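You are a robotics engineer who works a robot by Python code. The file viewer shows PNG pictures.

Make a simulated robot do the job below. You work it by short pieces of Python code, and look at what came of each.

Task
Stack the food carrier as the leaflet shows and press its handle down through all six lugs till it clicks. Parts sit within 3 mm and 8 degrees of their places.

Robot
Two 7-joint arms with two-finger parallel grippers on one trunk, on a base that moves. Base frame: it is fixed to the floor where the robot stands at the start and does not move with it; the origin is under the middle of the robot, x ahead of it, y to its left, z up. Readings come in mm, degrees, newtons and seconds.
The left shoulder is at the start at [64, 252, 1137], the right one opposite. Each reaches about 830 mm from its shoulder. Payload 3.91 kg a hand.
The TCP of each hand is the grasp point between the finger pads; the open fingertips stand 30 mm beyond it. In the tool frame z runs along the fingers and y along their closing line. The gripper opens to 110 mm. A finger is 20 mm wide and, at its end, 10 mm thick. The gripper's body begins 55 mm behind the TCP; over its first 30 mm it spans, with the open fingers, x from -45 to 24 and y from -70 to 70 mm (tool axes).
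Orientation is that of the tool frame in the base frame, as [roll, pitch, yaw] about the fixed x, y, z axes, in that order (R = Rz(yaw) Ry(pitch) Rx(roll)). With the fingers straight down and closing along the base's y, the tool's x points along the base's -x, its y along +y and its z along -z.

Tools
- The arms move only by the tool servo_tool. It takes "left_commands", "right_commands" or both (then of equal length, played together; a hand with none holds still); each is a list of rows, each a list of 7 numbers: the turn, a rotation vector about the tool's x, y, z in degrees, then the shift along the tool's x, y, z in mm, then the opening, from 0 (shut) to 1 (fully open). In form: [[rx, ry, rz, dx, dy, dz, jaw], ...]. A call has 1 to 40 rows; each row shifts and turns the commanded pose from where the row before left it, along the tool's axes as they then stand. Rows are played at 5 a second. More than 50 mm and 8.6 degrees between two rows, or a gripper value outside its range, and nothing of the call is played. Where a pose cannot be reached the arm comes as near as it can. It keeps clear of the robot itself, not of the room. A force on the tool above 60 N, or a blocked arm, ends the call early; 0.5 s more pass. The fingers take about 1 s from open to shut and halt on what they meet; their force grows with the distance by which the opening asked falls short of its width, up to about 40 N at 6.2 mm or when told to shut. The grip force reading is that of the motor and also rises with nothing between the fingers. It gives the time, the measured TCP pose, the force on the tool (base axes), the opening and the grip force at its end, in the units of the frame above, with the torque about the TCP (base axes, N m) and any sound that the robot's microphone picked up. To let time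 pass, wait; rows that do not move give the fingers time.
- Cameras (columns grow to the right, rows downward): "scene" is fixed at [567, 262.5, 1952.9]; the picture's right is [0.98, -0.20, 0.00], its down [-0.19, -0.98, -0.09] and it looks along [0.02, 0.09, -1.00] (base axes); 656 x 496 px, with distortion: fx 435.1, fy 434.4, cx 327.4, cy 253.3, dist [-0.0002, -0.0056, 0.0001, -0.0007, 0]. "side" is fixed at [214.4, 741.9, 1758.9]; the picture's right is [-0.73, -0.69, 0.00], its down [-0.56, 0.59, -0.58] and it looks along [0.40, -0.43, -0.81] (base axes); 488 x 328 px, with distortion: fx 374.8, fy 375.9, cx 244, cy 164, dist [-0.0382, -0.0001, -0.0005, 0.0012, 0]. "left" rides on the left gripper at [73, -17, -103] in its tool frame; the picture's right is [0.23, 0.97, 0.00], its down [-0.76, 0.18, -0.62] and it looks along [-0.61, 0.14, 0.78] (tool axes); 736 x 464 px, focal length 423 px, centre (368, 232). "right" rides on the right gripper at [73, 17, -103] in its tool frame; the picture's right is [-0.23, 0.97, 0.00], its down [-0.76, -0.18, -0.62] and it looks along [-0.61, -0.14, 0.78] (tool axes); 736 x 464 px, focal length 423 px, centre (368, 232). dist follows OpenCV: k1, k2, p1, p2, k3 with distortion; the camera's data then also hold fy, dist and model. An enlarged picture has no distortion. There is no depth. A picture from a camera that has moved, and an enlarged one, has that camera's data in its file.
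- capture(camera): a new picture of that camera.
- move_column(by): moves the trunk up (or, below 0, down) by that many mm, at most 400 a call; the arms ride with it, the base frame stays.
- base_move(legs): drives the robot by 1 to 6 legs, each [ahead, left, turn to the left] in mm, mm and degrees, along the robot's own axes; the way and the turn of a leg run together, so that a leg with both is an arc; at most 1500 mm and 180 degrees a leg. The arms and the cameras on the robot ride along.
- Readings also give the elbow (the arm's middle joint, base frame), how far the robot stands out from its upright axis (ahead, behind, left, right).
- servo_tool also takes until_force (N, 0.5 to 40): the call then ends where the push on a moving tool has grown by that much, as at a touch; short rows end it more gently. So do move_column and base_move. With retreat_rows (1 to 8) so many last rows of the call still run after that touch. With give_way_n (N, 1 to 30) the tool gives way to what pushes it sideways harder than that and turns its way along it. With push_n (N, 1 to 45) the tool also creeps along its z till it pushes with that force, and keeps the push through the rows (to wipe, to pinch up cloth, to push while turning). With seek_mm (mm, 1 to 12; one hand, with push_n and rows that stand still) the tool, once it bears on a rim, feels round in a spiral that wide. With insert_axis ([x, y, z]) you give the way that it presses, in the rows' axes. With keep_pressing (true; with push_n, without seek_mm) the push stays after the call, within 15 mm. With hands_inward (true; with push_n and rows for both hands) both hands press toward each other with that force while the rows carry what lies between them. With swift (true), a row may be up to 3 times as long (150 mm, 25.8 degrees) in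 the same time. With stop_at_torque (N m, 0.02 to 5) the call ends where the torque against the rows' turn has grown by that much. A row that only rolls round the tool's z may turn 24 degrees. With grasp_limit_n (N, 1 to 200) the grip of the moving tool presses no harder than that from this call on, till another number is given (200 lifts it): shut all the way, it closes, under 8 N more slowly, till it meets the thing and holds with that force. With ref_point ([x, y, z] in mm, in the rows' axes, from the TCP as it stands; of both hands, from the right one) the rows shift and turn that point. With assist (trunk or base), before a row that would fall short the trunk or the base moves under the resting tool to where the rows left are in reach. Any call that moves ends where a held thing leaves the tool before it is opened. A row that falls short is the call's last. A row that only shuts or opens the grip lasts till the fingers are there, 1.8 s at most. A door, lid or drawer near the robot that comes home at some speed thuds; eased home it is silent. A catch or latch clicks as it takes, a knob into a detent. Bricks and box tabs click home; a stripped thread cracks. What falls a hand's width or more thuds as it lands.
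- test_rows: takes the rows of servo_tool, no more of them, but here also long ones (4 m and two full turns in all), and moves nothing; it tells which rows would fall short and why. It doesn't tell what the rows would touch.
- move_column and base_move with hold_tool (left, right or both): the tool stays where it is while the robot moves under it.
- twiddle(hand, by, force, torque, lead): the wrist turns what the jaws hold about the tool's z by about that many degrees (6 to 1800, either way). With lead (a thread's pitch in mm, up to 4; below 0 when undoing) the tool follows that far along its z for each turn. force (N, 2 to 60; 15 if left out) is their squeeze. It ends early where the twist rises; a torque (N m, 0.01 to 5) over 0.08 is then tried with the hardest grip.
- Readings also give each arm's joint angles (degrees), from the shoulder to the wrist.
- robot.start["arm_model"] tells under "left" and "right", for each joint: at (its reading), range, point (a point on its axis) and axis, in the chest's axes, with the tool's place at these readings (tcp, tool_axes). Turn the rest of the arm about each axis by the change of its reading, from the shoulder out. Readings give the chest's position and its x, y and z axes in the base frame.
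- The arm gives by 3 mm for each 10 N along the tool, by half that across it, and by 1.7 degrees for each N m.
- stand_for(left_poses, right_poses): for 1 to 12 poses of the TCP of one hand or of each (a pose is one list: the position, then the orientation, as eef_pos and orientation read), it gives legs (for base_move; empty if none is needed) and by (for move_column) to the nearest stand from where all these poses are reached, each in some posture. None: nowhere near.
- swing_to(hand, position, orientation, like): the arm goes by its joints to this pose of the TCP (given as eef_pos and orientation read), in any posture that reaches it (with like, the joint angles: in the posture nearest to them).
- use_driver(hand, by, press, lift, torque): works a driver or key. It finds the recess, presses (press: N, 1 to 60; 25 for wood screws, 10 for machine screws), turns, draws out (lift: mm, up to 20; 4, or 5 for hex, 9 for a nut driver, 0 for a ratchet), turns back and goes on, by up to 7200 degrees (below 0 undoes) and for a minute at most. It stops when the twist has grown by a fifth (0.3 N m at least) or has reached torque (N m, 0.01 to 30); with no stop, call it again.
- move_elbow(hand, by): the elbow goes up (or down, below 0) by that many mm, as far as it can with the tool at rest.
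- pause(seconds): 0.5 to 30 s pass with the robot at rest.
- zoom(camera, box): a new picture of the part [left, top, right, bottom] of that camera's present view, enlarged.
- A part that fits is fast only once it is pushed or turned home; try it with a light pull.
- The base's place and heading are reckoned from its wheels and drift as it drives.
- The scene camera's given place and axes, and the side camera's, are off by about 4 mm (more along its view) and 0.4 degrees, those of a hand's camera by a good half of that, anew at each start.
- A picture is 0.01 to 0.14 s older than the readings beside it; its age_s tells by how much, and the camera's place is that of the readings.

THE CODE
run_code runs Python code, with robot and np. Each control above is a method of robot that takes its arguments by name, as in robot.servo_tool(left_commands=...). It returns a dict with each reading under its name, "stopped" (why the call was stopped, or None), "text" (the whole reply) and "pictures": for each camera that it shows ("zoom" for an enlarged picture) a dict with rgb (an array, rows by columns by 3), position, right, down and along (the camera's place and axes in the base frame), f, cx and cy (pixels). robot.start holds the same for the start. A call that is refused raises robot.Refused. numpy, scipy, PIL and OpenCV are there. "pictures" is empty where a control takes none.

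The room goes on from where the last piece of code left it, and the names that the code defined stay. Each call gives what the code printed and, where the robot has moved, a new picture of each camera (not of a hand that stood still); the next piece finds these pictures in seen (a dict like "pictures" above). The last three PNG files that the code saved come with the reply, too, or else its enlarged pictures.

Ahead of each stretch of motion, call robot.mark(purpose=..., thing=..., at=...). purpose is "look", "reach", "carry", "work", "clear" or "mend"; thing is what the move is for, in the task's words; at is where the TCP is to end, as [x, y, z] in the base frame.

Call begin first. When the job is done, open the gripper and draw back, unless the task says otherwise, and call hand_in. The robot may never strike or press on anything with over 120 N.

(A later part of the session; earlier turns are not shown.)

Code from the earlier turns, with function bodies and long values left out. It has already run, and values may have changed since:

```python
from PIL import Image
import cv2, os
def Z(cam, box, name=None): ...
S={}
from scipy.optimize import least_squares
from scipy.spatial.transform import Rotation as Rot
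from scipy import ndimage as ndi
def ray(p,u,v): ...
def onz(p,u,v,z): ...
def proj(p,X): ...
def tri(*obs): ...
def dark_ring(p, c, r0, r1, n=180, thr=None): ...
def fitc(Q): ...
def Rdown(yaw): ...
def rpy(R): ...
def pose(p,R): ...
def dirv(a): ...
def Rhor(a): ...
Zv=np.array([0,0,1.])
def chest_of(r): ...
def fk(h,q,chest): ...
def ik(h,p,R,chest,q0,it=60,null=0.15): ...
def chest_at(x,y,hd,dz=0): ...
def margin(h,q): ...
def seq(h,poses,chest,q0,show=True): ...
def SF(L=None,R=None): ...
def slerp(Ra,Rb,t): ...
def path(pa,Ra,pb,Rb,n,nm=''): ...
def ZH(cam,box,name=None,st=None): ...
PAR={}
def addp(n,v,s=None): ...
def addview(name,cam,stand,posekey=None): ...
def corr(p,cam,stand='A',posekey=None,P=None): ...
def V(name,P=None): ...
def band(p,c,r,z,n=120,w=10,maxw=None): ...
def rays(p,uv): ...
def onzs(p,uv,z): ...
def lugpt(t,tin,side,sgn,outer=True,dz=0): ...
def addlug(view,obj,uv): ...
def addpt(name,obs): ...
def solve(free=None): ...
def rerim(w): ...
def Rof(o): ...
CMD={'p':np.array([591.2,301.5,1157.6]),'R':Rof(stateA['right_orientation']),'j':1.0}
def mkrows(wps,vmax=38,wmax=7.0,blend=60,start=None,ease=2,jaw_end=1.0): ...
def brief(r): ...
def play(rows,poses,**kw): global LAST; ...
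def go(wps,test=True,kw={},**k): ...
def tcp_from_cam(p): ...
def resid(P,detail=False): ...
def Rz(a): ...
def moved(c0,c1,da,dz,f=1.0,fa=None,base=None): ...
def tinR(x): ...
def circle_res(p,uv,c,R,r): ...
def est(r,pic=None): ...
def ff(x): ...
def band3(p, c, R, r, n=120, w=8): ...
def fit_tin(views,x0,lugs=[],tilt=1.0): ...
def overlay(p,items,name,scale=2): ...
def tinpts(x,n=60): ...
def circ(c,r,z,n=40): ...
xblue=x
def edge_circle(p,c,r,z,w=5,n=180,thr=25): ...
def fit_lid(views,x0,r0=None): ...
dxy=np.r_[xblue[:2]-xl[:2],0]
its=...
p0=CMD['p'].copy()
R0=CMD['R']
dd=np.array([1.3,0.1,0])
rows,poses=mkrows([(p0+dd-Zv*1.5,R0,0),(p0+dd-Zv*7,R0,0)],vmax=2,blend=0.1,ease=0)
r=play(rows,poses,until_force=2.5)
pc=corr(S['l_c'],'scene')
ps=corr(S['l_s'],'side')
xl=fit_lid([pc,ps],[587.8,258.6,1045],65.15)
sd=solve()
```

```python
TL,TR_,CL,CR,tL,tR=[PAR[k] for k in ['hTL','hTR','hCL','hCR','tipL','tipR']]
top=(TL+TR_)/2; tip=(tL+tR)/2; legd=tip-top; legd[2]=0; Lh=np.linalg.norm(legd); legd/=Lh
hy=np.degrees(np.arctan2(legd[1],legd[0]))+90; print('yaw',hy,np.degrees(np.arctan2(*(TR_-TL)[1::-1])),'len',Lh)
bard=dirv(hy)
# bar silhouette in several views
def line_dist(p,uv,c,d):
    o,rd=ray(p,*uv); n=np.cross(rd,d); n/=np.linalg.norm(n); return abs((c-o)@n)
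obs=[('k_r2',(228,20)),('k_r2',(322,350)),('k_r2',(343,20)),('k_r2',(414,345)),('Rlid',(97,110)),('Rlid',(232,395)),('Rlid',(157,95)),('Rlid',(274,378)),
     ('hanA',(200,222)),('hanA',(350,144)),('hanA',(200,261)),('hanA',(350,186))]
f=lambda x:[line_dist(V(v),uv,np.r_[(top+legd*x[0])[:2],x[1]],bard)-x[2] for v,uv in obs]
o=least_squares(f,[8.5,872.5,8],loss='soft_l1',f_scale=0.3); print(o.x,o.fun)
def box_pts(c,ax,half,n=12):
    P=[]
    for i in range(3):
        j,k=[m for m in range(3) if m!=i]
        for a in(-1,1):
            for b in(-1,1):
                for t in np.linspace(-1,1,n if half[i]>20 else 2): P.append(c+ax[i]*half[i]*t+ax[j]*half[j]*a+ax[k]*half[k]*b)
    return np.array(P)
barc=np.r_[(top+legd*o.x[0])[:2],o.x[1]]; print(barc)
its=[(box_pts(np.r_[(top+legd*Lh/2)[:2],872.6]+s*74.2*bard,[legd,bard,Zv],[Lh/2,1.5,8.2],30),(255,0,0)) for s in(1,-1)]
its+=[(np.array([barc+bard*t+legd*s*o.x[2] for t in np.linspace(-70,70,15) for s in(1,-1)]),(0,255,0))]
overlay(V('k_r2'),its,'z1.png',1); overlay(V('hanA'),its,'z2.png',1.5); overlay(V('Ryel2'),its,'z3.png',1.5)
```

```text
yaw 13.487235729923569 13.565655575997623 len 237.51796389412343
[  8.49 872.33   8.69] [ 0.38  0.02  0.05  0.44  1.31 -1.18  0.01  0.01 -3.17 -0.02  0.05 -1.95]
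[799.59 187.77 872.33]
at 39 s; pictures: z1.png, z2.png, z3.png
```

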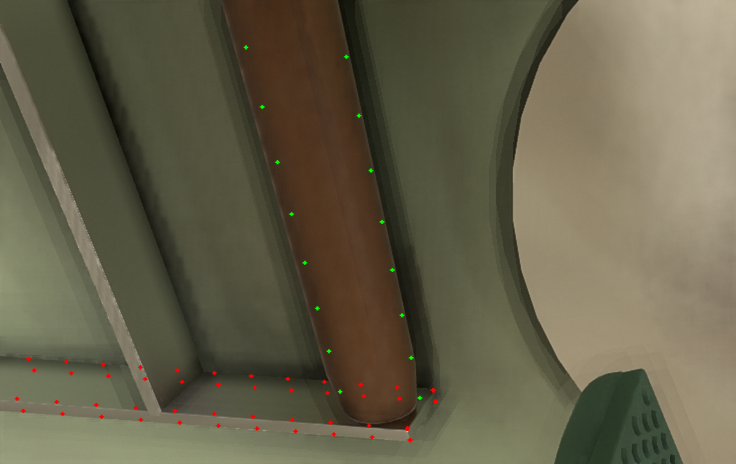

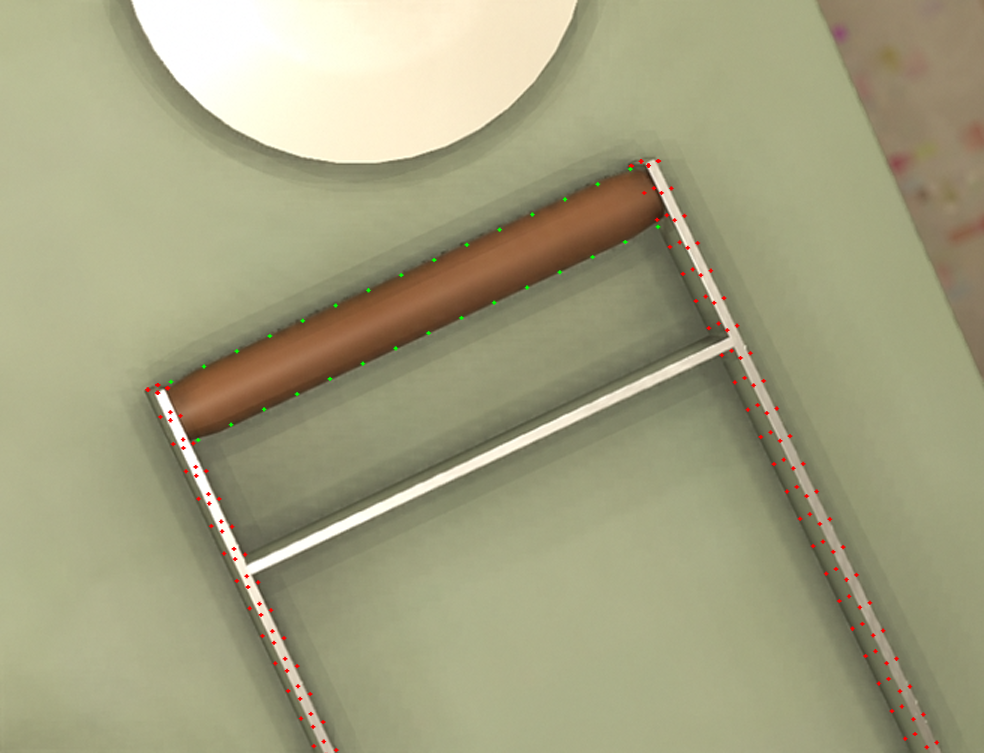

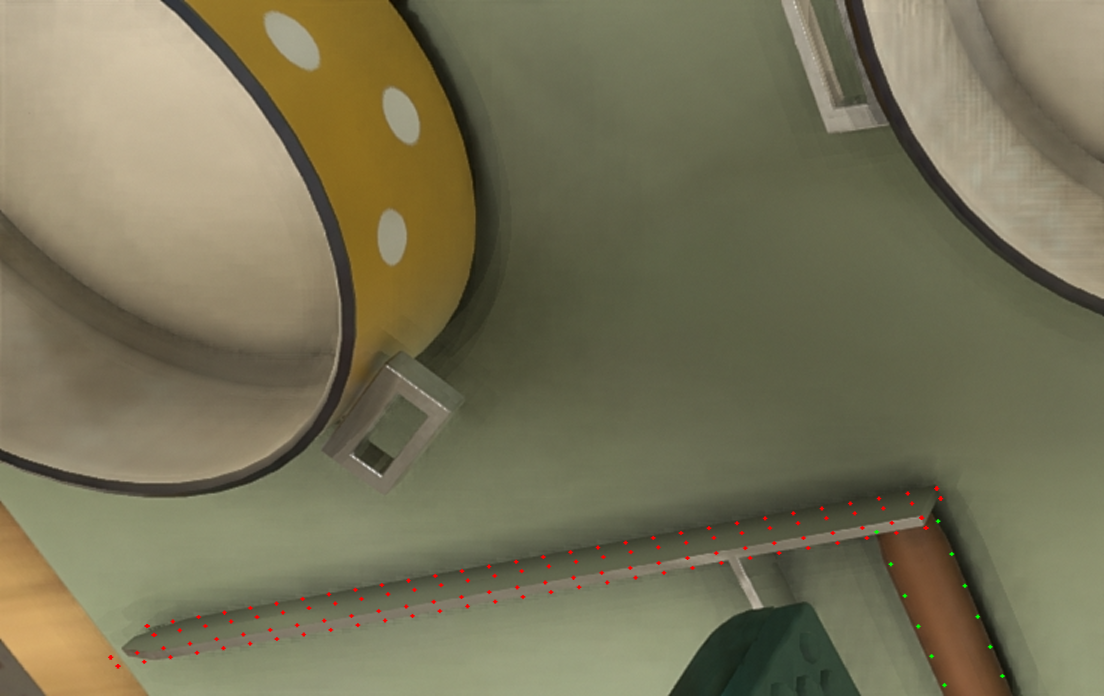

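```python
HY=13.5; SY=11.4
def Rh(th,psi): return Rz(psi)@Rot.from_rotvec(dirv(HY)*np.radians(th)).as_matrix()@Rdown(HY)
print(Rh(90,SY-HY-90)-Rhor(SY))
BT=np.array([0,0,23.0])
def hp(b,th,psi): R=Rh(th,psi); return (np.array(b,float)-R@BT,R,0.0)
HP=np.array([[s*74.2,-t,23+w] for s in(1,-1) for t in np.linspace(-8,229,20) for w in(-8,8)]+[[t,-45,23] for t in np.linspace(-74,74,8)])
HAND=[(np.array([73,17,-103]),28),(np.array([-10,45,-72]),32),(np.array([-10,-45,-72]),32),(np.array([0,0,-135]),50),(np.array([0,0,-190]),65)]
stack=np.array([587.5,258.9])
def d_stack(X):
    rr=np.hypot(*(X[:,:2]-stack).T); 
    d1=np.hypot(np.maximum(rr-66,0),np.maximum(X[:,2]-1052,0)); d2=np.hypot(np.maximum(rr-13,0),np.maximum(X[:,2]-1074,0))
    d3=np.min([np.hypot(np.maximum(np.hypot(*(X[:,:2]-stack-s*74*dirv(101.4)[:2]).T)-17,0),np.maximum(X[:,2]-1031,0)) for s in(1,-1)],0)
    return np.minimum(np.minimum(d1,d2),d3)
LE=np.array([np.array(a)+(np.array(b)-np.array(a))*t+dirv(102)*w for a,b in[((696,407,865),(848,432,1124)),((848,432,1124),(870,440,865))] for t in np.linspace(0,1,25) for w in(0,40,80)])
def clear(poses):
    for p,R,_ in poses:
        X=HP@R.T+p; C=np.array([R@c+p for c,_ in HAND]); rad=np.array([r_ for _,r_ in HAND])
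        print(np.round(p),'table',round(X[:,2].min()-863.6),'stack',round(d_stack(X).min()),round((d_stack(C)-rad).min()),'leaf',round(np.linalg.norm(X[:,None]-LE,axis=2).min()),round((np.linalg.norm(C[:,None]-LE,axis=2).min(1)-rad).min()))
BACK=180
bE=np.r_[stack,0]+BACK*dirv(SY)+Zv*1292
def swing(b0):
    return [hp(b0+np.array([0,-8,105]),19,-2),hp([805,200,1160],55,-22),hp([790,255,1270],80,-62),hp(bE,90,SY-HY-90)]
st={'p':barc-Rdown(HY)@BT,'R':Rdown(HY),'j':0}
rows_s,poses_s=mkrows(swing(barc),start=st,vmax=30,wmax=6.5,blend=45); print(len(rows_s)); clear(poses_s)
def longrows(ps,p,R):
    rows=[]
    for p2,R2,j in ps:
        rows.append([*map(float,np.degrees(Rot.from_matrix(R.T@R2).as_rotvec())),*map(float,R.T@(p2-p)),float(j)]); p,R=p2,R2
    return rows
allp=[(CMD['p']+Zv*50,CMD['R'],.4),(st['p']+Zv*200,st['R'],.4),(st['p'],st['R'],.4)]+poses_s+[(poses_s[-1][0]-Zv*dz,poses_s[-1][1],0) for dz in(60,120,185)]
print(robot.test_rows(right_commands=longrows(allp,CMD['p'],CMD['R']))['text'])
_=seq('right',[(str(i),p,R) for i,(p,R,j) in enumerate(allp)],chest_of(r),r['right_joint angles'])
```

```text
[[-0.  0.  0.]
 [-0. -0.  0.]
 [ 0. -0. -0.]]
24
[800. 186. 905.] table 3 stack 94 64 leaf 227 159
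[800. 183. 925.] table 9 stack 94 69 leaf 228 167
[800. 179. 954.] table 17 stack 94 79 leaf 230 180
[801. 176. 984.] table 26 stack 94 92 leaf 231 193
[ 801.  174. 1012.] table 34 stack 92 108 leaf 231 206
[ 801.  175. 1040.] table 42 stack 90 123 leaf 231 218
[ 802.  176. 1067.] table 51 stack 87 139 leaf 231 229
[ 802.  177. 1095.] table 62 stack 88 155 leaf 231 241
[ 802.  179. 1122.] table 74 stack 97 172 leaf 231 255
[ 802.  181. 1149.] table 89 stack 102 187 leaf 233 268
[ 800.  185. 1171.] table 101 stack 100 197 leaf 233 279
[ 798.  191. 1189.] table 112 stack 92 197 leaf 229 286
[ 794.  199. 1203.] table 120 stack 81 191 leaf 222 290
[ 790.  207. 1217.] table 129 stack 71 185 leaf 216 293
[ 786.  215. 1231.] table 139 stack 59 181 leaf 209 290
[ 782.  223. 1245.] table 151 stack 49 178 leaf 195 285
[ 777.  231. 1258.] table 163 stack 46 177 leaf 173 279
[ 773.  240. 1269.] table 174 stack 52 175 leaf 152 273
[ 767.  249. 1277.] table 181 stack 62 172 leaf 133 266
[ 761.  259. 1281.] table 186 stack 76 168 leaf 116 259
[ 754.  270. 1285.] table 190 stack 90 163 leaf 100 252
[ 748.  280. 1288.] table 194 stack 106 158 leaf 85 245
[ 744.  287. 1291.] table 198 stack 117 155 leaf 77 241
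[ 741.  290. 1292.] table 199 stack 122 154 leaf 73 239
every row is in reach
0          [ 143.   17.  -86.   99.  -64.   97. -111.] err 0.0 0.0 m 18 elbow [ 616.  -43. 1280.] wrist [ 586.  260. 1329.]
1          [ 136.   22.  -95.   68.  -75.   98. -131.] err 0.0 0.0 m 17 elbow [ 634.  -67. 1235.] wrist [ 800.  188. 1285.]
2          [ 115.   25.  -97.   75.  -89.   83. -128.] err 0.0 0.0 m 32 elbow [ 648.  -78. 1124.] wrist [ 800.  188. 1085.]
3          [ 116.   26.  -95.   75.  -89.   83. -128.] err 0.0 0.0 m 32 elbow [ 648.  -86. 1126.] wrist [ 801.  181. 1095.]
4          [ 116.   28.  -93.   77.  -87.   83. -128.] err 0.0 0.0 m 32 elbow [ 646.  -99. 1131.] wrist [ 804.  166. 1114.]
5          [ 117.   32.  -89.   79.  -83.   82. -129.] err 0.0 0.0 m 33 elbow [ 644. -117. 1136.] wrist [ 808.  144. 1141.]
6          [ 117.   34.  -85.   80.  -80.   82. -130.] err 0.0 0.0 m 33 elbow [ 640. -133. 1140.] wrist [ 811.  123. 1166.]
7          [ 117.   37.  -81.   81.  -78.   81. -129.] err 0.0 0.0 m 34 elbow [ 637. -146. 1142.] wrist [ 811.  104. 1189.]
8          [ 117.   39.  -77.   83.  -76.   80. -127.] err 0.0 0.0 m 35 elbow [ 634. -158. 1142.] wrist [ 809.   87. 1209.]
9          [ 116.   40.  -73.   84.  -75.   78. -124.] err 0.0 0.0 m 37 elbow [ 630. -168. 1141.] wrist [ 804.   72. 1227.]
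10         [ 116.   42.  -69.   86.  -74.   75. -120.] err 0.0 0.0 m 40 elbow [ 627. -177. 1140.] wrist [ 799.   58. 1243.]
11         [ 115.   43.  -65.   88.  -74.   73. -117.] err 0.0 0.0 m 42 elbow [ 624. -184. 1138.] wrist [ 793.   46. 1258.]
12         [ 114.   44.  -62.   89.  -74.   70. -113.] err 0.0 0.0 m 45 elbow [ 622. -189. 1136.] wrist [ 785.   36. 1271.]
13         [ 113.   45.  -59.   92.  -77.   66. -107.] err 0.0 0.0 m 49 elbow [ 620. -194. 1136.] wrist [ 772.   32. 1281.]
14         [ 114.   46.  -58.   96.  -81.   61. -100.] err 0.0 0.0 m 48 elbow [ 618. -199. 1137.] wrist [ 754.   34. 1287.]
15         [115.  46. -59. 100. -88.  57. -90.] err 0.0 0.0 m 44 elbow [ 617. -201. 1141.] wrist [ 733.   42. 1291.]
16         [116.  46. -60. 104. -97.  54. -79.] err 0.0 0.0 m 40 elbow [ 617. -201. 1146.] wrist [ 711.   52. 1295.]
17         [ 117.   45.  -61.  107. -108.   53.  -67.] err 0.0 0.0 m 37 elbow [ 618. -197. 1151.] wrist [ 691.   64. 1298.]
18         [ 118.   44.  -61.  110. -118.   55.  -55.] err 0.0 0.0 m 34 elbow [ 622. -189. 1155.] wrist [ 671.   79. 1301.]
19         [ 119.   42.  -62.  112. -128.   58.  -45.] err 0.0 0.0 m 32 elbow [ 626. -177. 1161.] wrist [ 652.   96. 1304.]
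20         [ 122.   39.  -65.  114. -137.   62.  -35.] err 0.0 0.0 m 27 elbow [ 629. -164. 1174.] wrist [ 633.  116. 1305.]
21         [ 127.   37.  -71.  115. -143.   68.  -25.] err 0.0 0.0 m 21 elbow [ 630. -150. 1196.] wrist [ 615.  139. 1304.]
22         [ 134.   33.  -79.  115. -148.   73.  -15.] err 0.0 0.0 m 16 elbow [ 627. -133. 1227.] wrist [ 597.  165. 1301.]
23         [ 141.   29.  -87.  114. -150.   79.   -6.] err 0.0 0.0 m 14 elbow [ 621. -110. 1260.] wrist [ 581.  194. 1298.]
24         [ 147.   24.  -93.  112. -150.   85.    1.] err 0.0 0.0 m 14 elbow [ 610.  -83. 1290.] wrist [ 567.  223. 1295.]
25         [ 150.   20.  -97.  110. -149.   89.    6.] err 0.0 0.0 m 15 elbow [ 601.  -63. 1308.] wrist [ 559.  242. 1293.]
26         [ 151.   18.  -99.  109. -148.   91.    7.] err 0.0 0.0 m 16 elbow [ 596.  -53. 1316.] wrist [ 555.  252. 1292.]
27         [ 150.   16. -107.  113. -151.   92.   17.] err 0.0 0.0 m 13 elbow [ 600.  -43. 1308.] wrist [ 555.  252. 1232.]
28         [ 149.   13. -116.  115. -154.   94.   27.] err 0.0 0.0 m 10 elbow [ 603.  -24. 1301.] wrist [ 555.  252. 1172.]
29         [ 147.    7. -125.  115. -157.   95.   38.] err 0.0 0.0 m 7 elbow [ 605.    7. 1288.] wrist [ 555.  252. 1107.]
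at 39 s; pictures: scene, side
```

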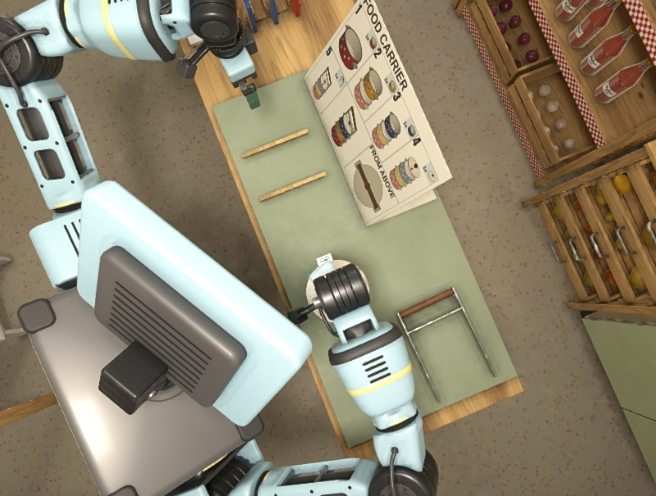

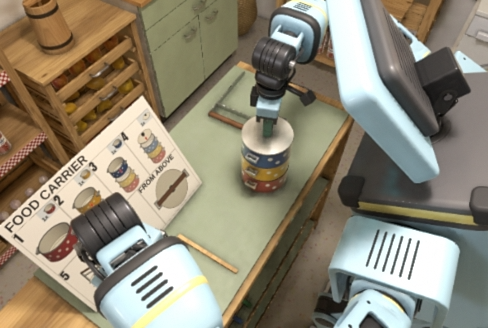

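```python
p0=est(r); R0=Rof(r['right_orientation']); CMD.update(p=p0,R=R0,j=0.0)
robot.mark(purpose='clear',thing='lid',at=[float(p0[0]),float(p0[1]),1135])
r=play([[0,0,0,0,0,0,0.36]],[(p0,R0,0.36)],grasp_limit_n=200)
g=barc-Rdown(HY)@BT
robot.mark(purpose='reach',thing='handle, by its wooden grip',at=[float(v) for v in g])
rows,poses=go([(p0+Zv*52,slerp(R0,Rdown(HY),0.1),0.36),(np.array([g[0]-35,g[1]+12,1110]),Rdown(HY+2),0.36),(np.r_[g[:2],1000],Rdown(HY),0.36),(np.r_[g[:2],935],Rdown(HY),0.36)],vmax=32,blend=35)
r=play(rows,poses)
S['b_r']=Z('right',[130,0,520,246],'z1.png')
S['b_s']=Z('side',[212,90,332,192],'z2.png')
S['b_c']=Z('scene',[281,250,391,333],'z3.png')
```

```text
est [array([ 586.6,  259.2, 1089.3]), array([ 587.98,  259.06, 1088.97])]
t 39.6 pos [586.6, 259.2, 1089.2] ori [-179.7, 0.1, -148.2] F [0.5, 0.2, 0.3] T [0.01, -0.02, 0.01] w 39.9 gf 0.1 stopped None
  q [138.8, 18.2, -89.6, 103.9, -68.2, 92.2, -109.5] elbow [623.9, -44.7, 1255.3] chest [227.0, 178.8, 1144.6] cmd [ 587.29  259.13 1089.14] [-179.7    0.1 -148.2]
   ["right joints allow a turn about the tool's z of: [300.0, -60.0]"]
16 rows; test: every row is in reach
t 43.2 pos [797.4, 188.5, 932.1] ori [-179.9, -0.2, -166.0] F [-0.3, 0.5, -0.2] T [0.02, 0.03, -0.03] w 39.9 gf 0.1 stopped None
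  q [122.3, 25.0, -100.0, 75.8, -83.5, 83.7, -127.6] elbow [649.7, -79.2, 1150.7] chest [227.1, 178.7, 1141.3] cmd [799.59 187.77 935.  ] [-180.     0.  -166.5]
   ["right joints allow a turn about the tool's z of: [300.0, -40.0]"]
at 43 s; pictures: scene, right, side, z1.png, z2.png, z3.png
```

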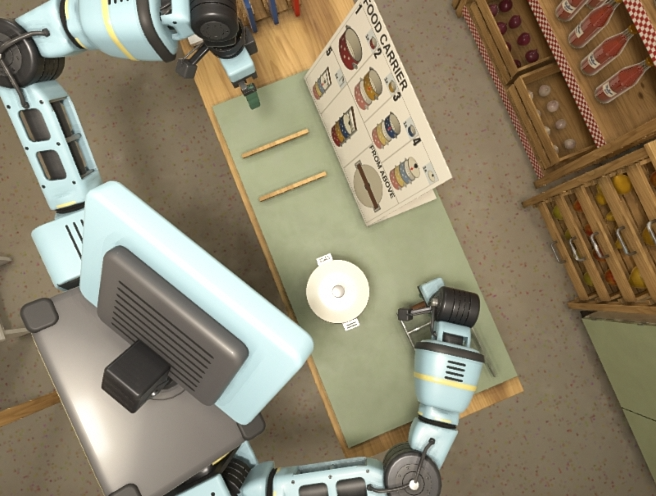

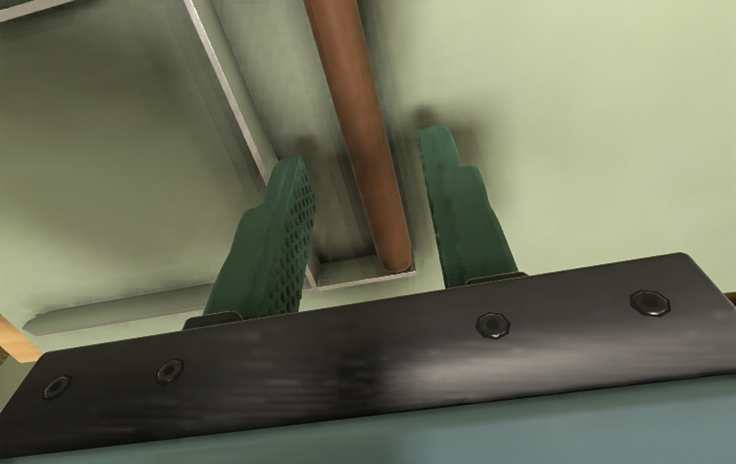

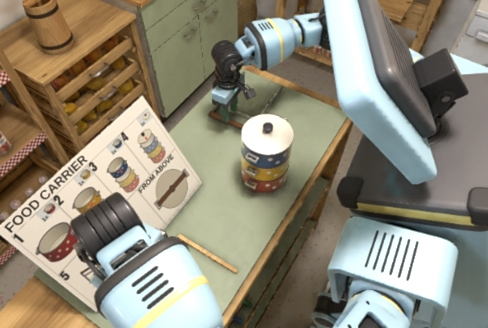

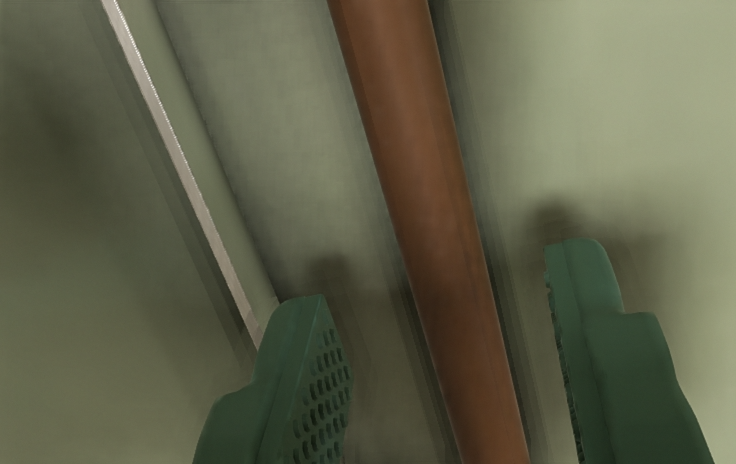

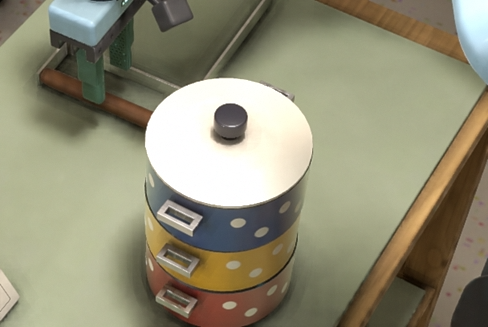

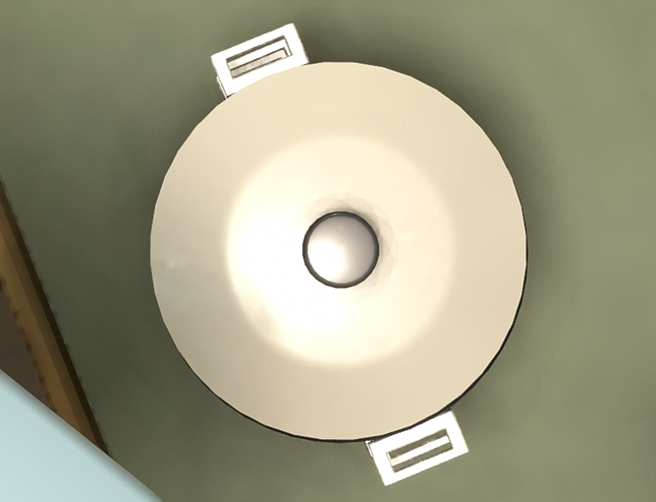

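```python
addview('b_r','right','A','pR6')
S['b_r2']=Z('right',[280,220,440,321],'z1.png'); addview('b_r2','right','A','pR6')
S['b_r3']=Z('right',[0,260,190,380],'z2.png'); addview('b_r3','right','A','pR6')
S['b_c2']=Z('scene',[305,245,349,278]); S['b_c3']=Z('scene',[330,308,374,341])
Image.fromarray(np.hstack([S['b_c2']['rgb'][50:400,100:500],S['b_c3']['rgb'][80:430,130:530]])).resize((1600,700),Image.BICUBIC).save('z3.png')
print(est(r,S['b_r']))
```

```text
est [array([797.4, 188.5, 932.1]), array([797.01, 187.87, 933.14]), array([796.64, 189.9 , 931.88])]
[797.02 188.76 932.37]
at 43 s; pictures: z1.png, z2.png, z3.png
```

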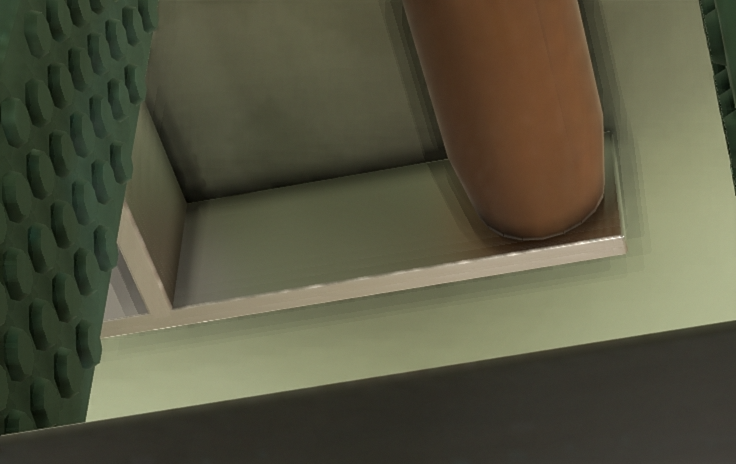

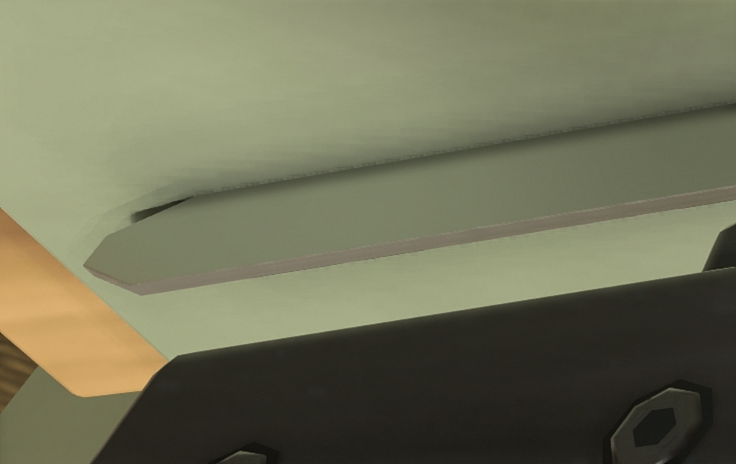

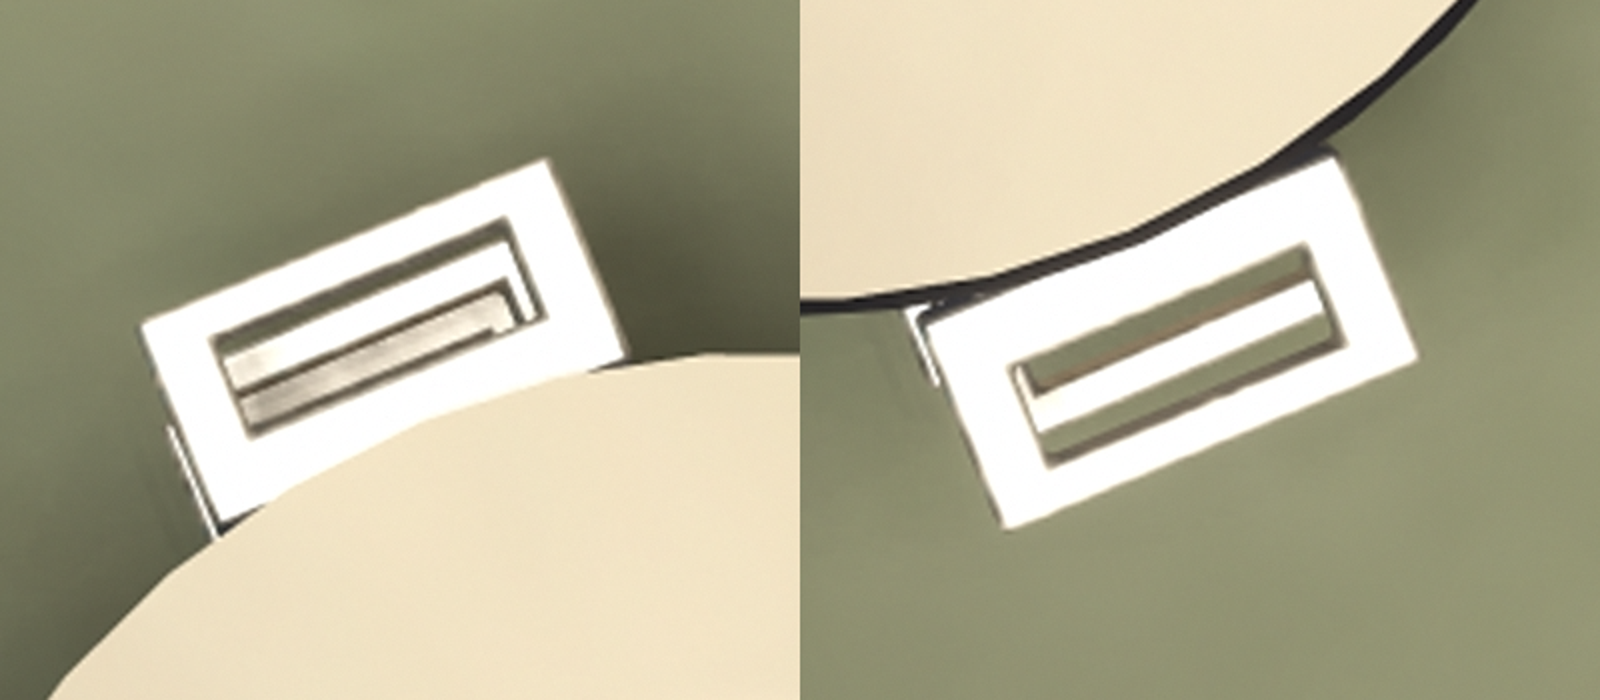

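```python
ZL=1041.4-11.45
cl=[(np.array(q)+.5)/2-.5+np.array([100,50]) for q in [(210,336),(508,215),(548,321),(250,441)]]
cr=[(np.array(q)-np.array([800,0])+.5)/2-.5+np.array([130,80]) for q in [(1007,365),(1307,241),(1348,347),(1048,470)]]
SL=onzs(corr(S['b_c2'],'scene'),cl,ZL); SR=onzs(corr(S['b_c3'],'scene'),cr,ZL)
sl,sr=SL.mean(0),SR.mean(0); print(sl,sr,'mid',(sl+sr)/2,'span',np.linalg.norm(sl-sr),'yaw',np.degrees(np.arctan2(*(sl-sr)[1::-1])),'slot',np.linalg.norm(SL[0]-SL[1]),np.linalg.norm(SL[1]-SL[2]))
addpt('hTR',[('b_r2',(624,246))]); addpt('hCR',[('b_r2',(162,321))]); addpt('tipR',[('b_r3',(85,268))]); sd=solve()
for k in ['hTL','hTR','hCL','hCR','tipL','tipR','right','pR6']: print(k,PAR[k])
print([l for l in resid(PAR,True) if l[1][:3]=='b_r'])
p=S['b_r']; now=p['position']+np.c_[p['right'],p['down'],p['along']]@PAR['pR6'][:3]-Rof(r['right_orientation'])@np.array([73,17,-103]); print('now',now)
TL,TR_=PAR['hTL'],PAR['hTR']; top=(TL+TR_)/2
obs=[('k_r2',(228,20)),('k_r2',(322,350)),('k_r2',(343,20)),('k_r2',(414,345)),('b_r',(328,3)),('b_r',(427,3)),('b_r',(460,460)),('b_r',(529,460)),('Rlid',(97,110)),('Rlid',(274,378))]
f=lambda x:[line_dist(V(v),uv,np.r_[(top+legd*x[0])[:2],x[1]],bard)-x[2] for v,uv in obs]
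o=least_squares(f,[8.5,872.5,8],loss='soft_l1',f_scale=0.3); print(o.x,o.fun)
barc=np.r_[(top+legd*o.x[0])[:2],o.x[1]]; print(barc,barc-now)
```

```text
[ 573.38  331.49 1029.95] [ 602.31  185.35 1029.95] mid [ 587.84  258.42 1029.95] span 148.97906678874483 yaw 101.19595351774481 slot 22.776934029534694 8.04113813327005
hTL [725.39 178.94 880.51]
hTR [869.45 213.89 881.48]
hCL [738.29 127.41 881.47]
hCR [881.13 162.31 882.16]
tipL [781.13 -52.57 874.15]
tipR [924.55 -16.57 875.75]
right [ 1.78 -0.9  -2.15  0.03 -0.32  0.03]
pR6 [-0.9  -0.01  0.39  0.   -0.02  0.  ]
[('pt', 'b_r2', 'hTR', array([-0.27,  0.6 ])), ('pt', 'b_r2', 'hCR', array([-0.27, -0.83])), ('pt', 'b_r3', 'tipR', array([0.26, 0.26]))]
now [796.89 189.   931.56]
[  8.73 872.51   8.9 ] [ 0.1  -0.3  -0.09  0.34 -0.21 -0.13  0.    0.01  0.98 -0.04]
[799.46 187.92 872.51] [  2.57  -1.08 -59.06]
at 43 s; pictures: none, as the robot has not moved
```

```python
Rn=Rof(r['right_orientation']); CMD.update(p=now,R=Rn)
g=np.r_[barc[:2],now[2]-36.5]
rows,poses=mkrows([(np.r_[g[:2],now[2]-22],Rdown(13.6),0.32),(g,Rdown(13.6),0.3)],vmax=10,blend=2,ease=0)
r=play(rows,poses,until_force=4)
if r['stopped']:
    rows,poses=mkrows([(CMD['p']+Zv*1.0,CMD['R'],0.3)],ease=0)
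else: rows,poses=[],[]
pp=poses[-1][0] if poses else CMD['p']
rows+= [[0,0,0,0,0,0,0.0]]*2; poses+=[(pp,CMD['R'],0.0)]*2
r=play(rows,poses)
S['g4_r']=Z('right',[180,0,570,246],'z1.png')
S['g4_s']=Z('side',[200,85,281,140],'z2.png')
G4=seen
```

```text
t 45.1 pos [801.2, 187.5, 898.3] ori [179.7, 0.0, -166.6] F [-0.1, -0.3, -0.3] T [-0.03, 0.0, 0.02] w 32.9 gf 0.0 stopped None
  q [119.3, 24.5, -101.9, 74.4, -84.8, 79.7, -127.9] elbow [648.9, -75.7, 1139.3] chest [226.7, 178.8, 1141.6] cmd [799.46 187.92 895.06] [-180.     0.  -166.4]
   ["right joints allow a turn about the tool's z of: [300.0, -40.0]"]
t 45.9 pos [801.3, 187.3, 898.2] ori [179.7, 0.0, -166.6] F [0.0, -0.5, 0.6] T [-0.02, 0.02, 0.01] w 17.1 gf 40.3 stopped None
  q [119.3, 24.5, -101.9, 74.4, -84.8, 79.7, -127.9] elbow [648.9, -75.7, 1139.3] chest [226.7, 178.8, 1141.6] cmd [799.46 187.92 895.06] [-180.     0.  -166.4]
   ["right joints allow a turn about the tool's z of: [300.0, -40.0]"]
at 46 s; pictures: scene, right, side, z1.png, z2.png
```

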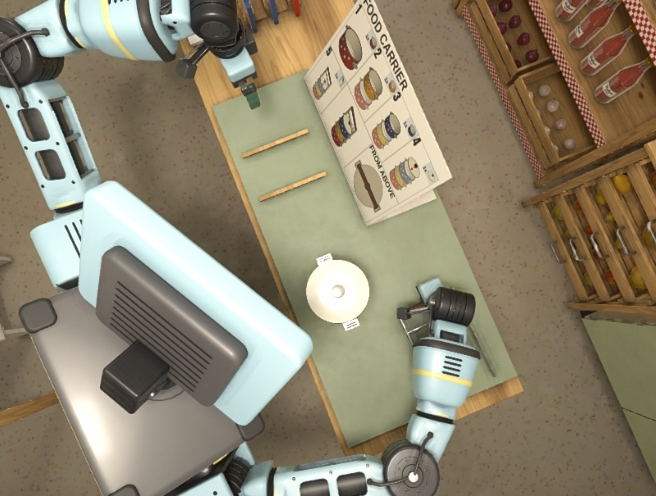

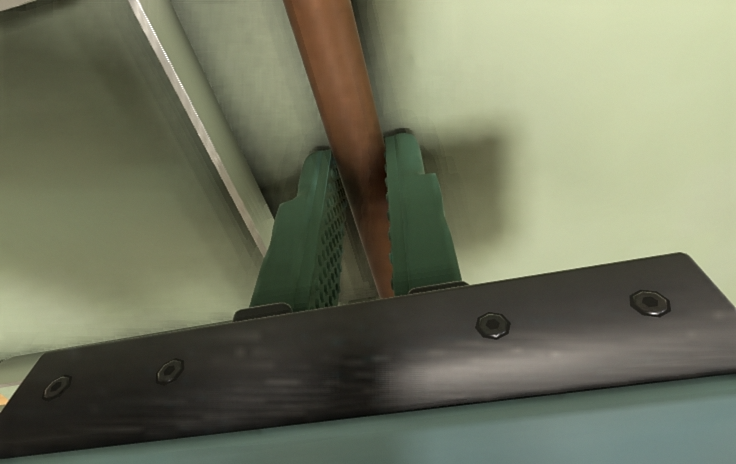

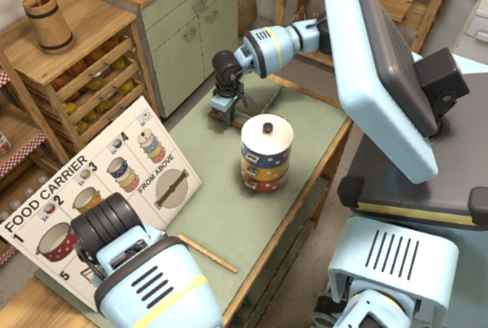

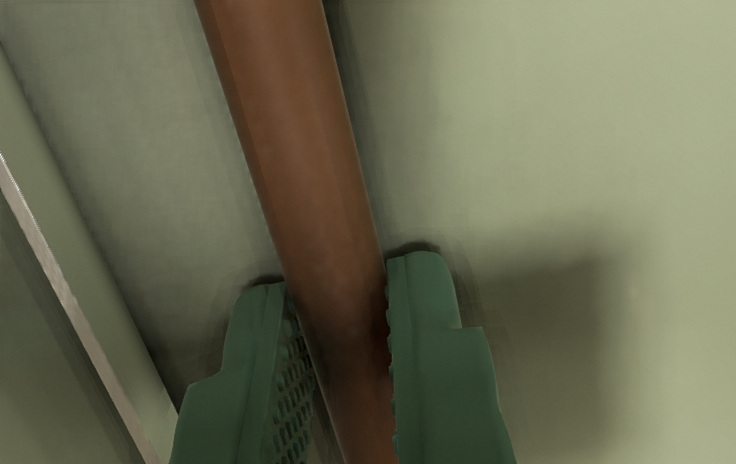

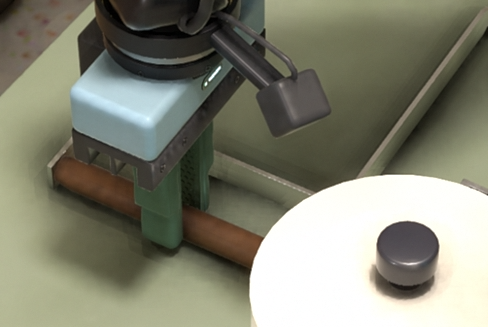

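```python
def in_tool(p,r):
    """hand camera picture with the calibrated mount, expressed in the tool frame"""
    Rt=Rof(r['right_orientation']); q=dict(p)
    Rc=np.c_[p['right'],p['down'],p['along']]; Rc=Rt.T@Rc
    U,_,Vt=np.linalg.svd(Rc); Rc=U@Vt
    d=PAR['right']; q['position']=np.array([73,17,-103.])+Rc@d[:3]; Rc=Rc@cv2.Rodrigues(np.radians(d[3:]))[0]
    q['right'],q['down'],q['along']=Rc.T; return q
pt_=in_tool(S['g4_r'],r)
obs=[(195,3),(323,3),(278,255),(378,230),(238,135),(352,120)]
f=lambda x:[line_dist(pt_,uv,np.array([0,x[0],x[1]]),np.array([1,0,0.]))-8.8 for uv in obs]
o=least_squares(f,[0,24]); print(o.x,o.fun)
print(est(r,S['g4_r']))
# crossbar top edge at y=-44.6
for uv in [(0,167),(140,428)]:
    oo,d=ray(pt_,*uv); print(oo+d*((o.x[0]-44.6-oo[1])/d[1]))
tipsP=np.array([[x_,y_,30] for x_ in(10,5,0) for y_ in(-18.5,-8.5,8.5,18.5)])
overlay(pt_,[(tipsP,(255,255,0))],'z1.png',2)
```

```text
[ 0.59 23.29] [ 0.15 -0.23 -0.21  0.17  0.05  0.06]
est [array([801.3, 187.3, 898.2]), array([800.32, 187.93, 897.46]), array([800.63, 189.31, 898.41])]
[800.75 188.18 898.03]
[ 44.75 -44.01  16.81]
[ -8.7  -44.01  18.88]
at 46 s; pictures: z1.png
```

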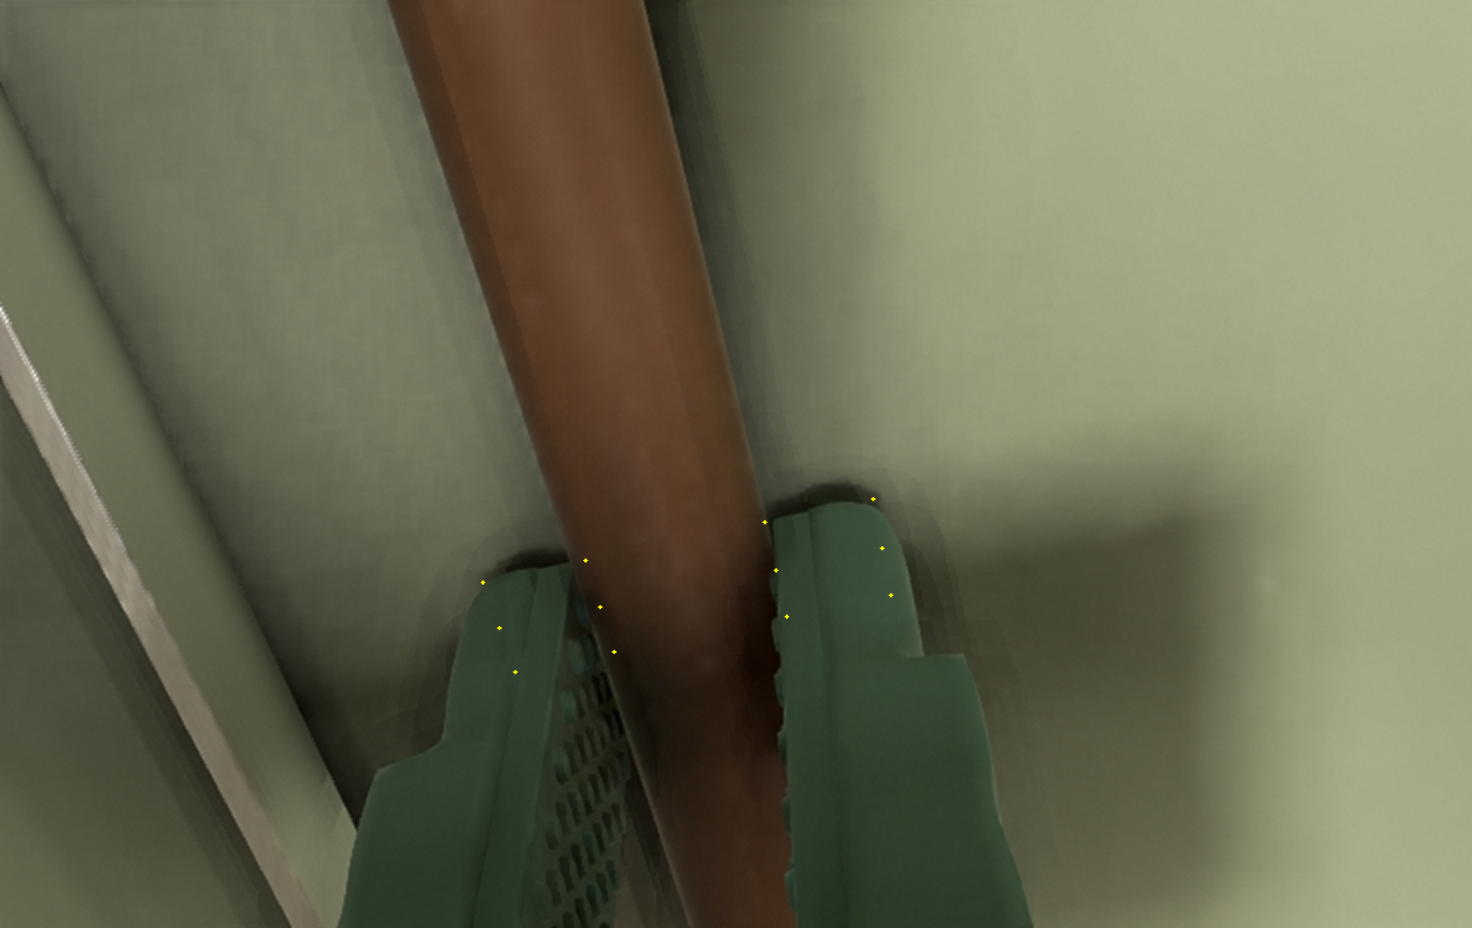

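```python
robot.mark(purpose='mend',thing='handle: deeper grip on its bar',at=[800.5,188,894.5])
CMD.update(p=est(r,S['g4_r']),R=Rof(r['right_orientation']))
r=play([[0,0,0,0,0,0,0.21]],[(CMD['p'],CMD['R'],0.21)])
rows,poses=mkrows([(CMD['p']-Zv*4.5-bard*1.0,CMD['R'],0.21)],vmax=1.5,ease=0)
r=play(rows,poses,until_force=3)
dz=0.6 if r['stopped'] else 0
rows=[[0,0,0,0,0,-dz,0.0],[0,0,0,0,0,0,0.0]]; poses=[(CMD['p']+Zv*dz,CMD['R'],0.0)]*2
r=play(rows,poses)
S['g5_r']=Z('right',[180,0,570,246],'z1.png')
print(est(r,S['g5_r']))
```

```text
est [array([801.3, 187.3, 898.2]), array([800.32, 187.93, 897.46]), array([800.63, 189.31, 898.41])]
t 46.5 pos [801.2, 187.4, 898.3] ori [179.7, 0.0, -166.6] F [-0.2, 0.5, -0.7] T [0.01, 0.03, 0.01] w 23.1 gf 0.0 stopped None
  q [119.3, 24.5, -101.9, 74.4, -84.8, 79.7, -127.9] elbow [648.9, -75.7, 1139.3] chest [226.7, 178.8, 1141.6] cmd [800.75 188.18 898.03] [ 179.7    0.  -166.6]
   ["right joints allow a turn about the tool's z of: [300.0, -40.0]"]
t 47.8 pos [799.9, 185.8, 893.9] ori [179.7, 0.0, -166.6] F [-0.4, -0.3, 0.1] T [0.01, 0.01, 0.02] w 23.1 gf 0.1 stopped None
  q [118.9, 24.8, -102.1, 74.9, -85.2, 79.2, -127.7] elbow [648.1, -78.6, 1139.9] chest [226.6, 178.8, 1141.6] cmd [799.78 187.94 893.53] [ 179.7    0.  -166.6]
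   ["right joints allow a turn about the tool's z of: [300.0, -40.0]"]
t 48.6 pos [800.1, 186.3, 894.3] ori [179.6, 0.2, -166.6] F [-0.2, 0.7, 0.7] T [0.06, 0.01, 0.03] w 17.0 gf 39.9 stopped None
  q [118.9, 24.8, -102.1, 74.8, -85.2, 79.2, -127.7] elbow [648.1, -78.6, 1139.9] chest [226.6, 178.9, 1141.6] cmd [799.78 187.94 893.53] [ 179.7    0.  -166.6]
   ["right joints allow a turn about the tool's z of: [300.0, -40.0]"]
est [array([800.1, 186.3, 894.3]), array([799.53, 186.2 , 892.52]), array([799.34, 187.86, 893.94])]
[799.66 186.79 893.59]
at 49 s; pictures: scene, right, side, z1.png
```

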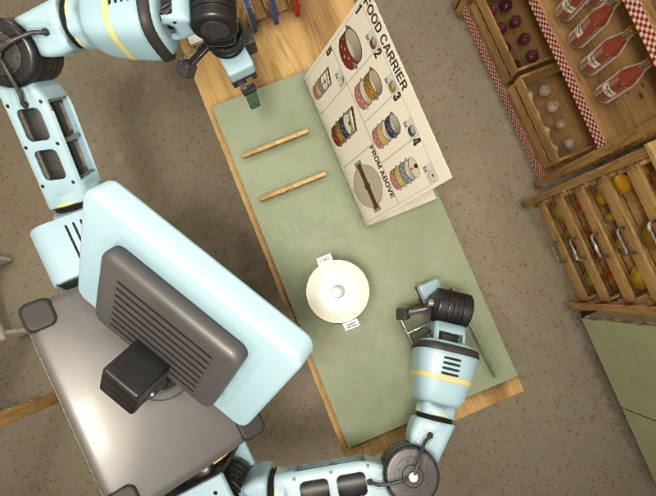

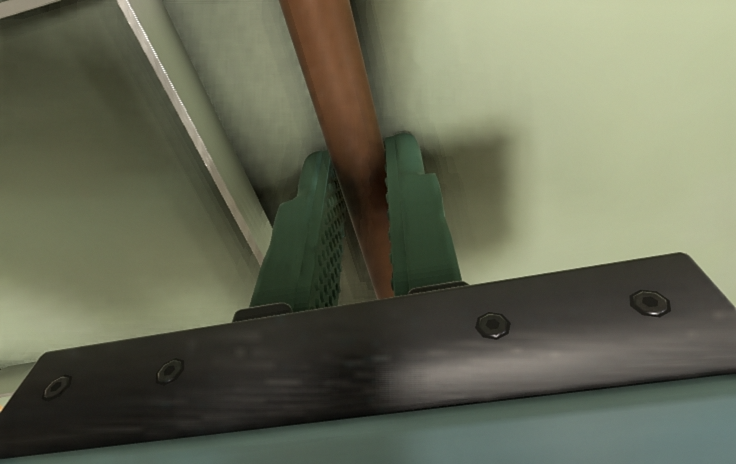

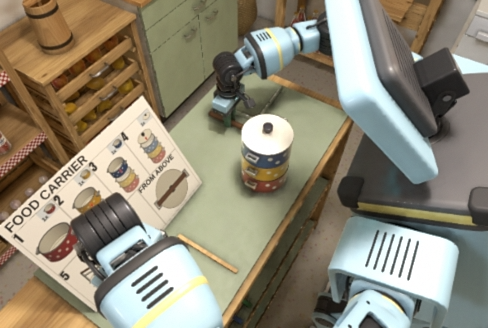

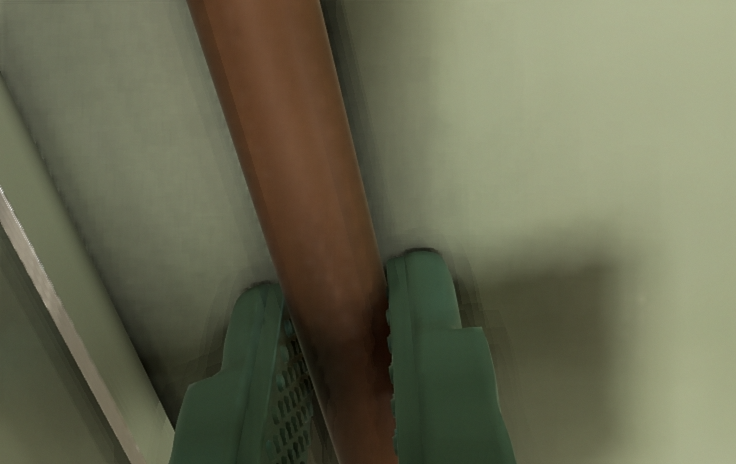

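```python
BT=np.array([0,0,21.2]); CMD.update(p=np.array([799.7,186.8,893.6]),R=Rof(r['right_orientation']),j=0.0)
SY=11.3; stack=np.array([587.8,258.5])
bE=np.r_[stack,0]+BACK*dirv(SY)+Zv*1294
b0=CMD['p']+CMD['R']@BT
rows,poses=go(swing(b0),vmax=30,wmax=6.5,blend=45)
robot.mark(purpose='carry',thing='handle, legs down, to above the lugs',at=[float(v) for v in (np.r_[stack,1294]-21.2*dirv(SY))])
r=play(rows,poses)
S['u_r']=Z('right',[180,0,570,246],'z1.png')
```

```text
24 rows; test: every row is in reach
t 53.9 pos [746.3, 290.6, 1292.2] ori [90.4, 0.1, 101.2] F [0.0, 0.0, -1.7] T [-0.03, 0.07, 0.01] w 17.0 gf 40.2 stopped None
  q [143.7, 18.2, -90.4, 107.3, -153.0, 94.3, -0.1] elbow [613.5, -52.1, 1282.6] chest [226.9, 178.5, 1143.2] cmd [ 743.52  289.62 1294.  ] [ 90.    0.  101.3]
   ["right joints allow a turn about the tool's z of: [180.0, -190.0]"]
at 54 s; pictures: scene, right, side, z1.png
```

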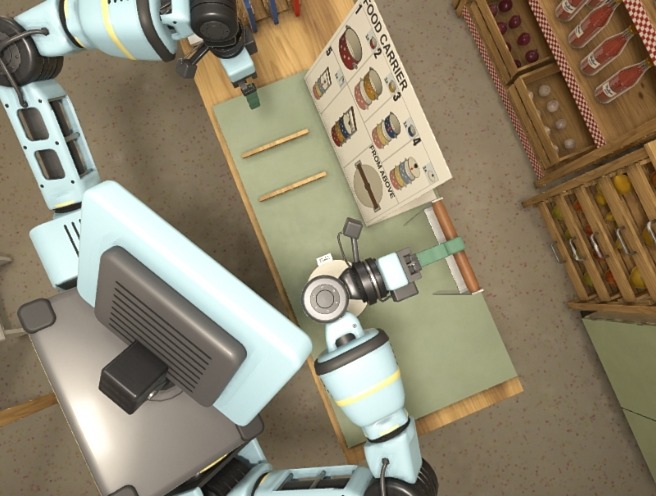

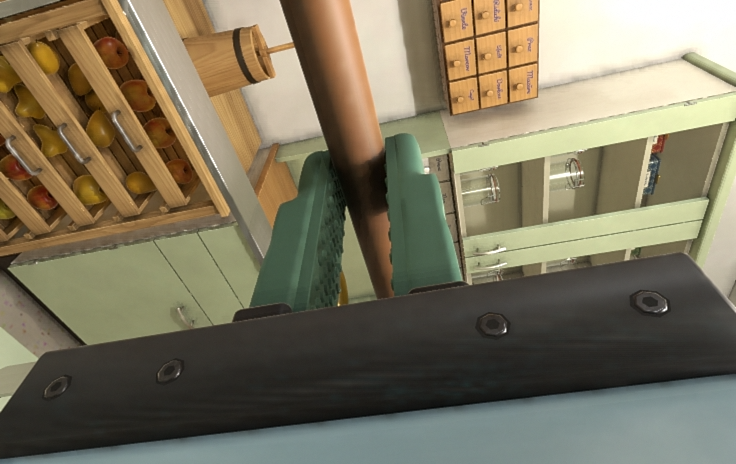

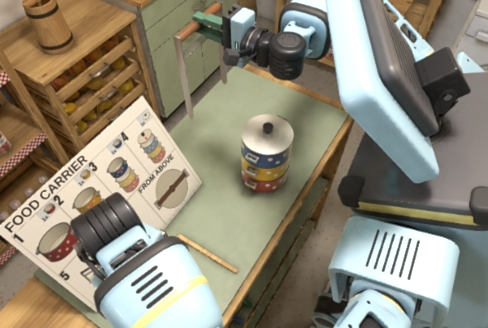

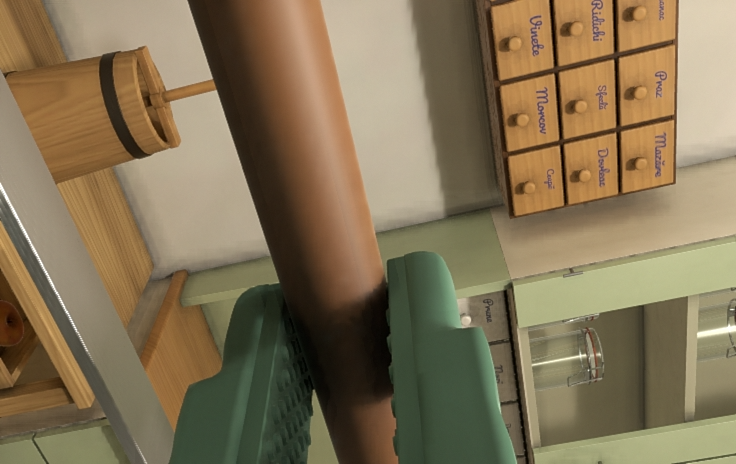

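```python
S['u_c']=Z('scene',[375,190,520,300],'z1.png')
S['u_s']=Z('side',[120,5,300,126],'z2.png')
def handle_pts(b,R,n=25):
    # R: tool-like axes (x along bar, -y legs, z width)
    P=[]
    for s in(1,-1):
        for w in(-8,8):
            for th in(-1.5,1.5):
                P+=[[s*74.4+th,-t,w] for t in np.linspace(-8.6,216,n)]+[[s*74.4+th,-229,w*3/8]]
    P+=[[t,-44.6+1.5,w] for t in np.linspace(-72,72,12) for w in(-8,8)]
    return np.array(P)@R.T+b
tcp=est(r,S['u_r']); Rt=Rof(r['right_orientation']); b=tcp+Rt@BT
overlay(corr(S['u_c'],'scene'),[(handle_pts(b,Rt,8),(255,0,0))],'z1.png',2)
overlay(corr(S['u_s'],'side'),[(handle_pts(b,Rt,8),(255,0,0))],'z2.png',3)
```

```text
est [array([ 746.3,  290.6, 1292.2]), array([ 746.28,  290.38, 1293.02]), array([ 746.6 ,  291.54, 1294.01])]
at 54 s; pictures: z1.png, z2.png
```

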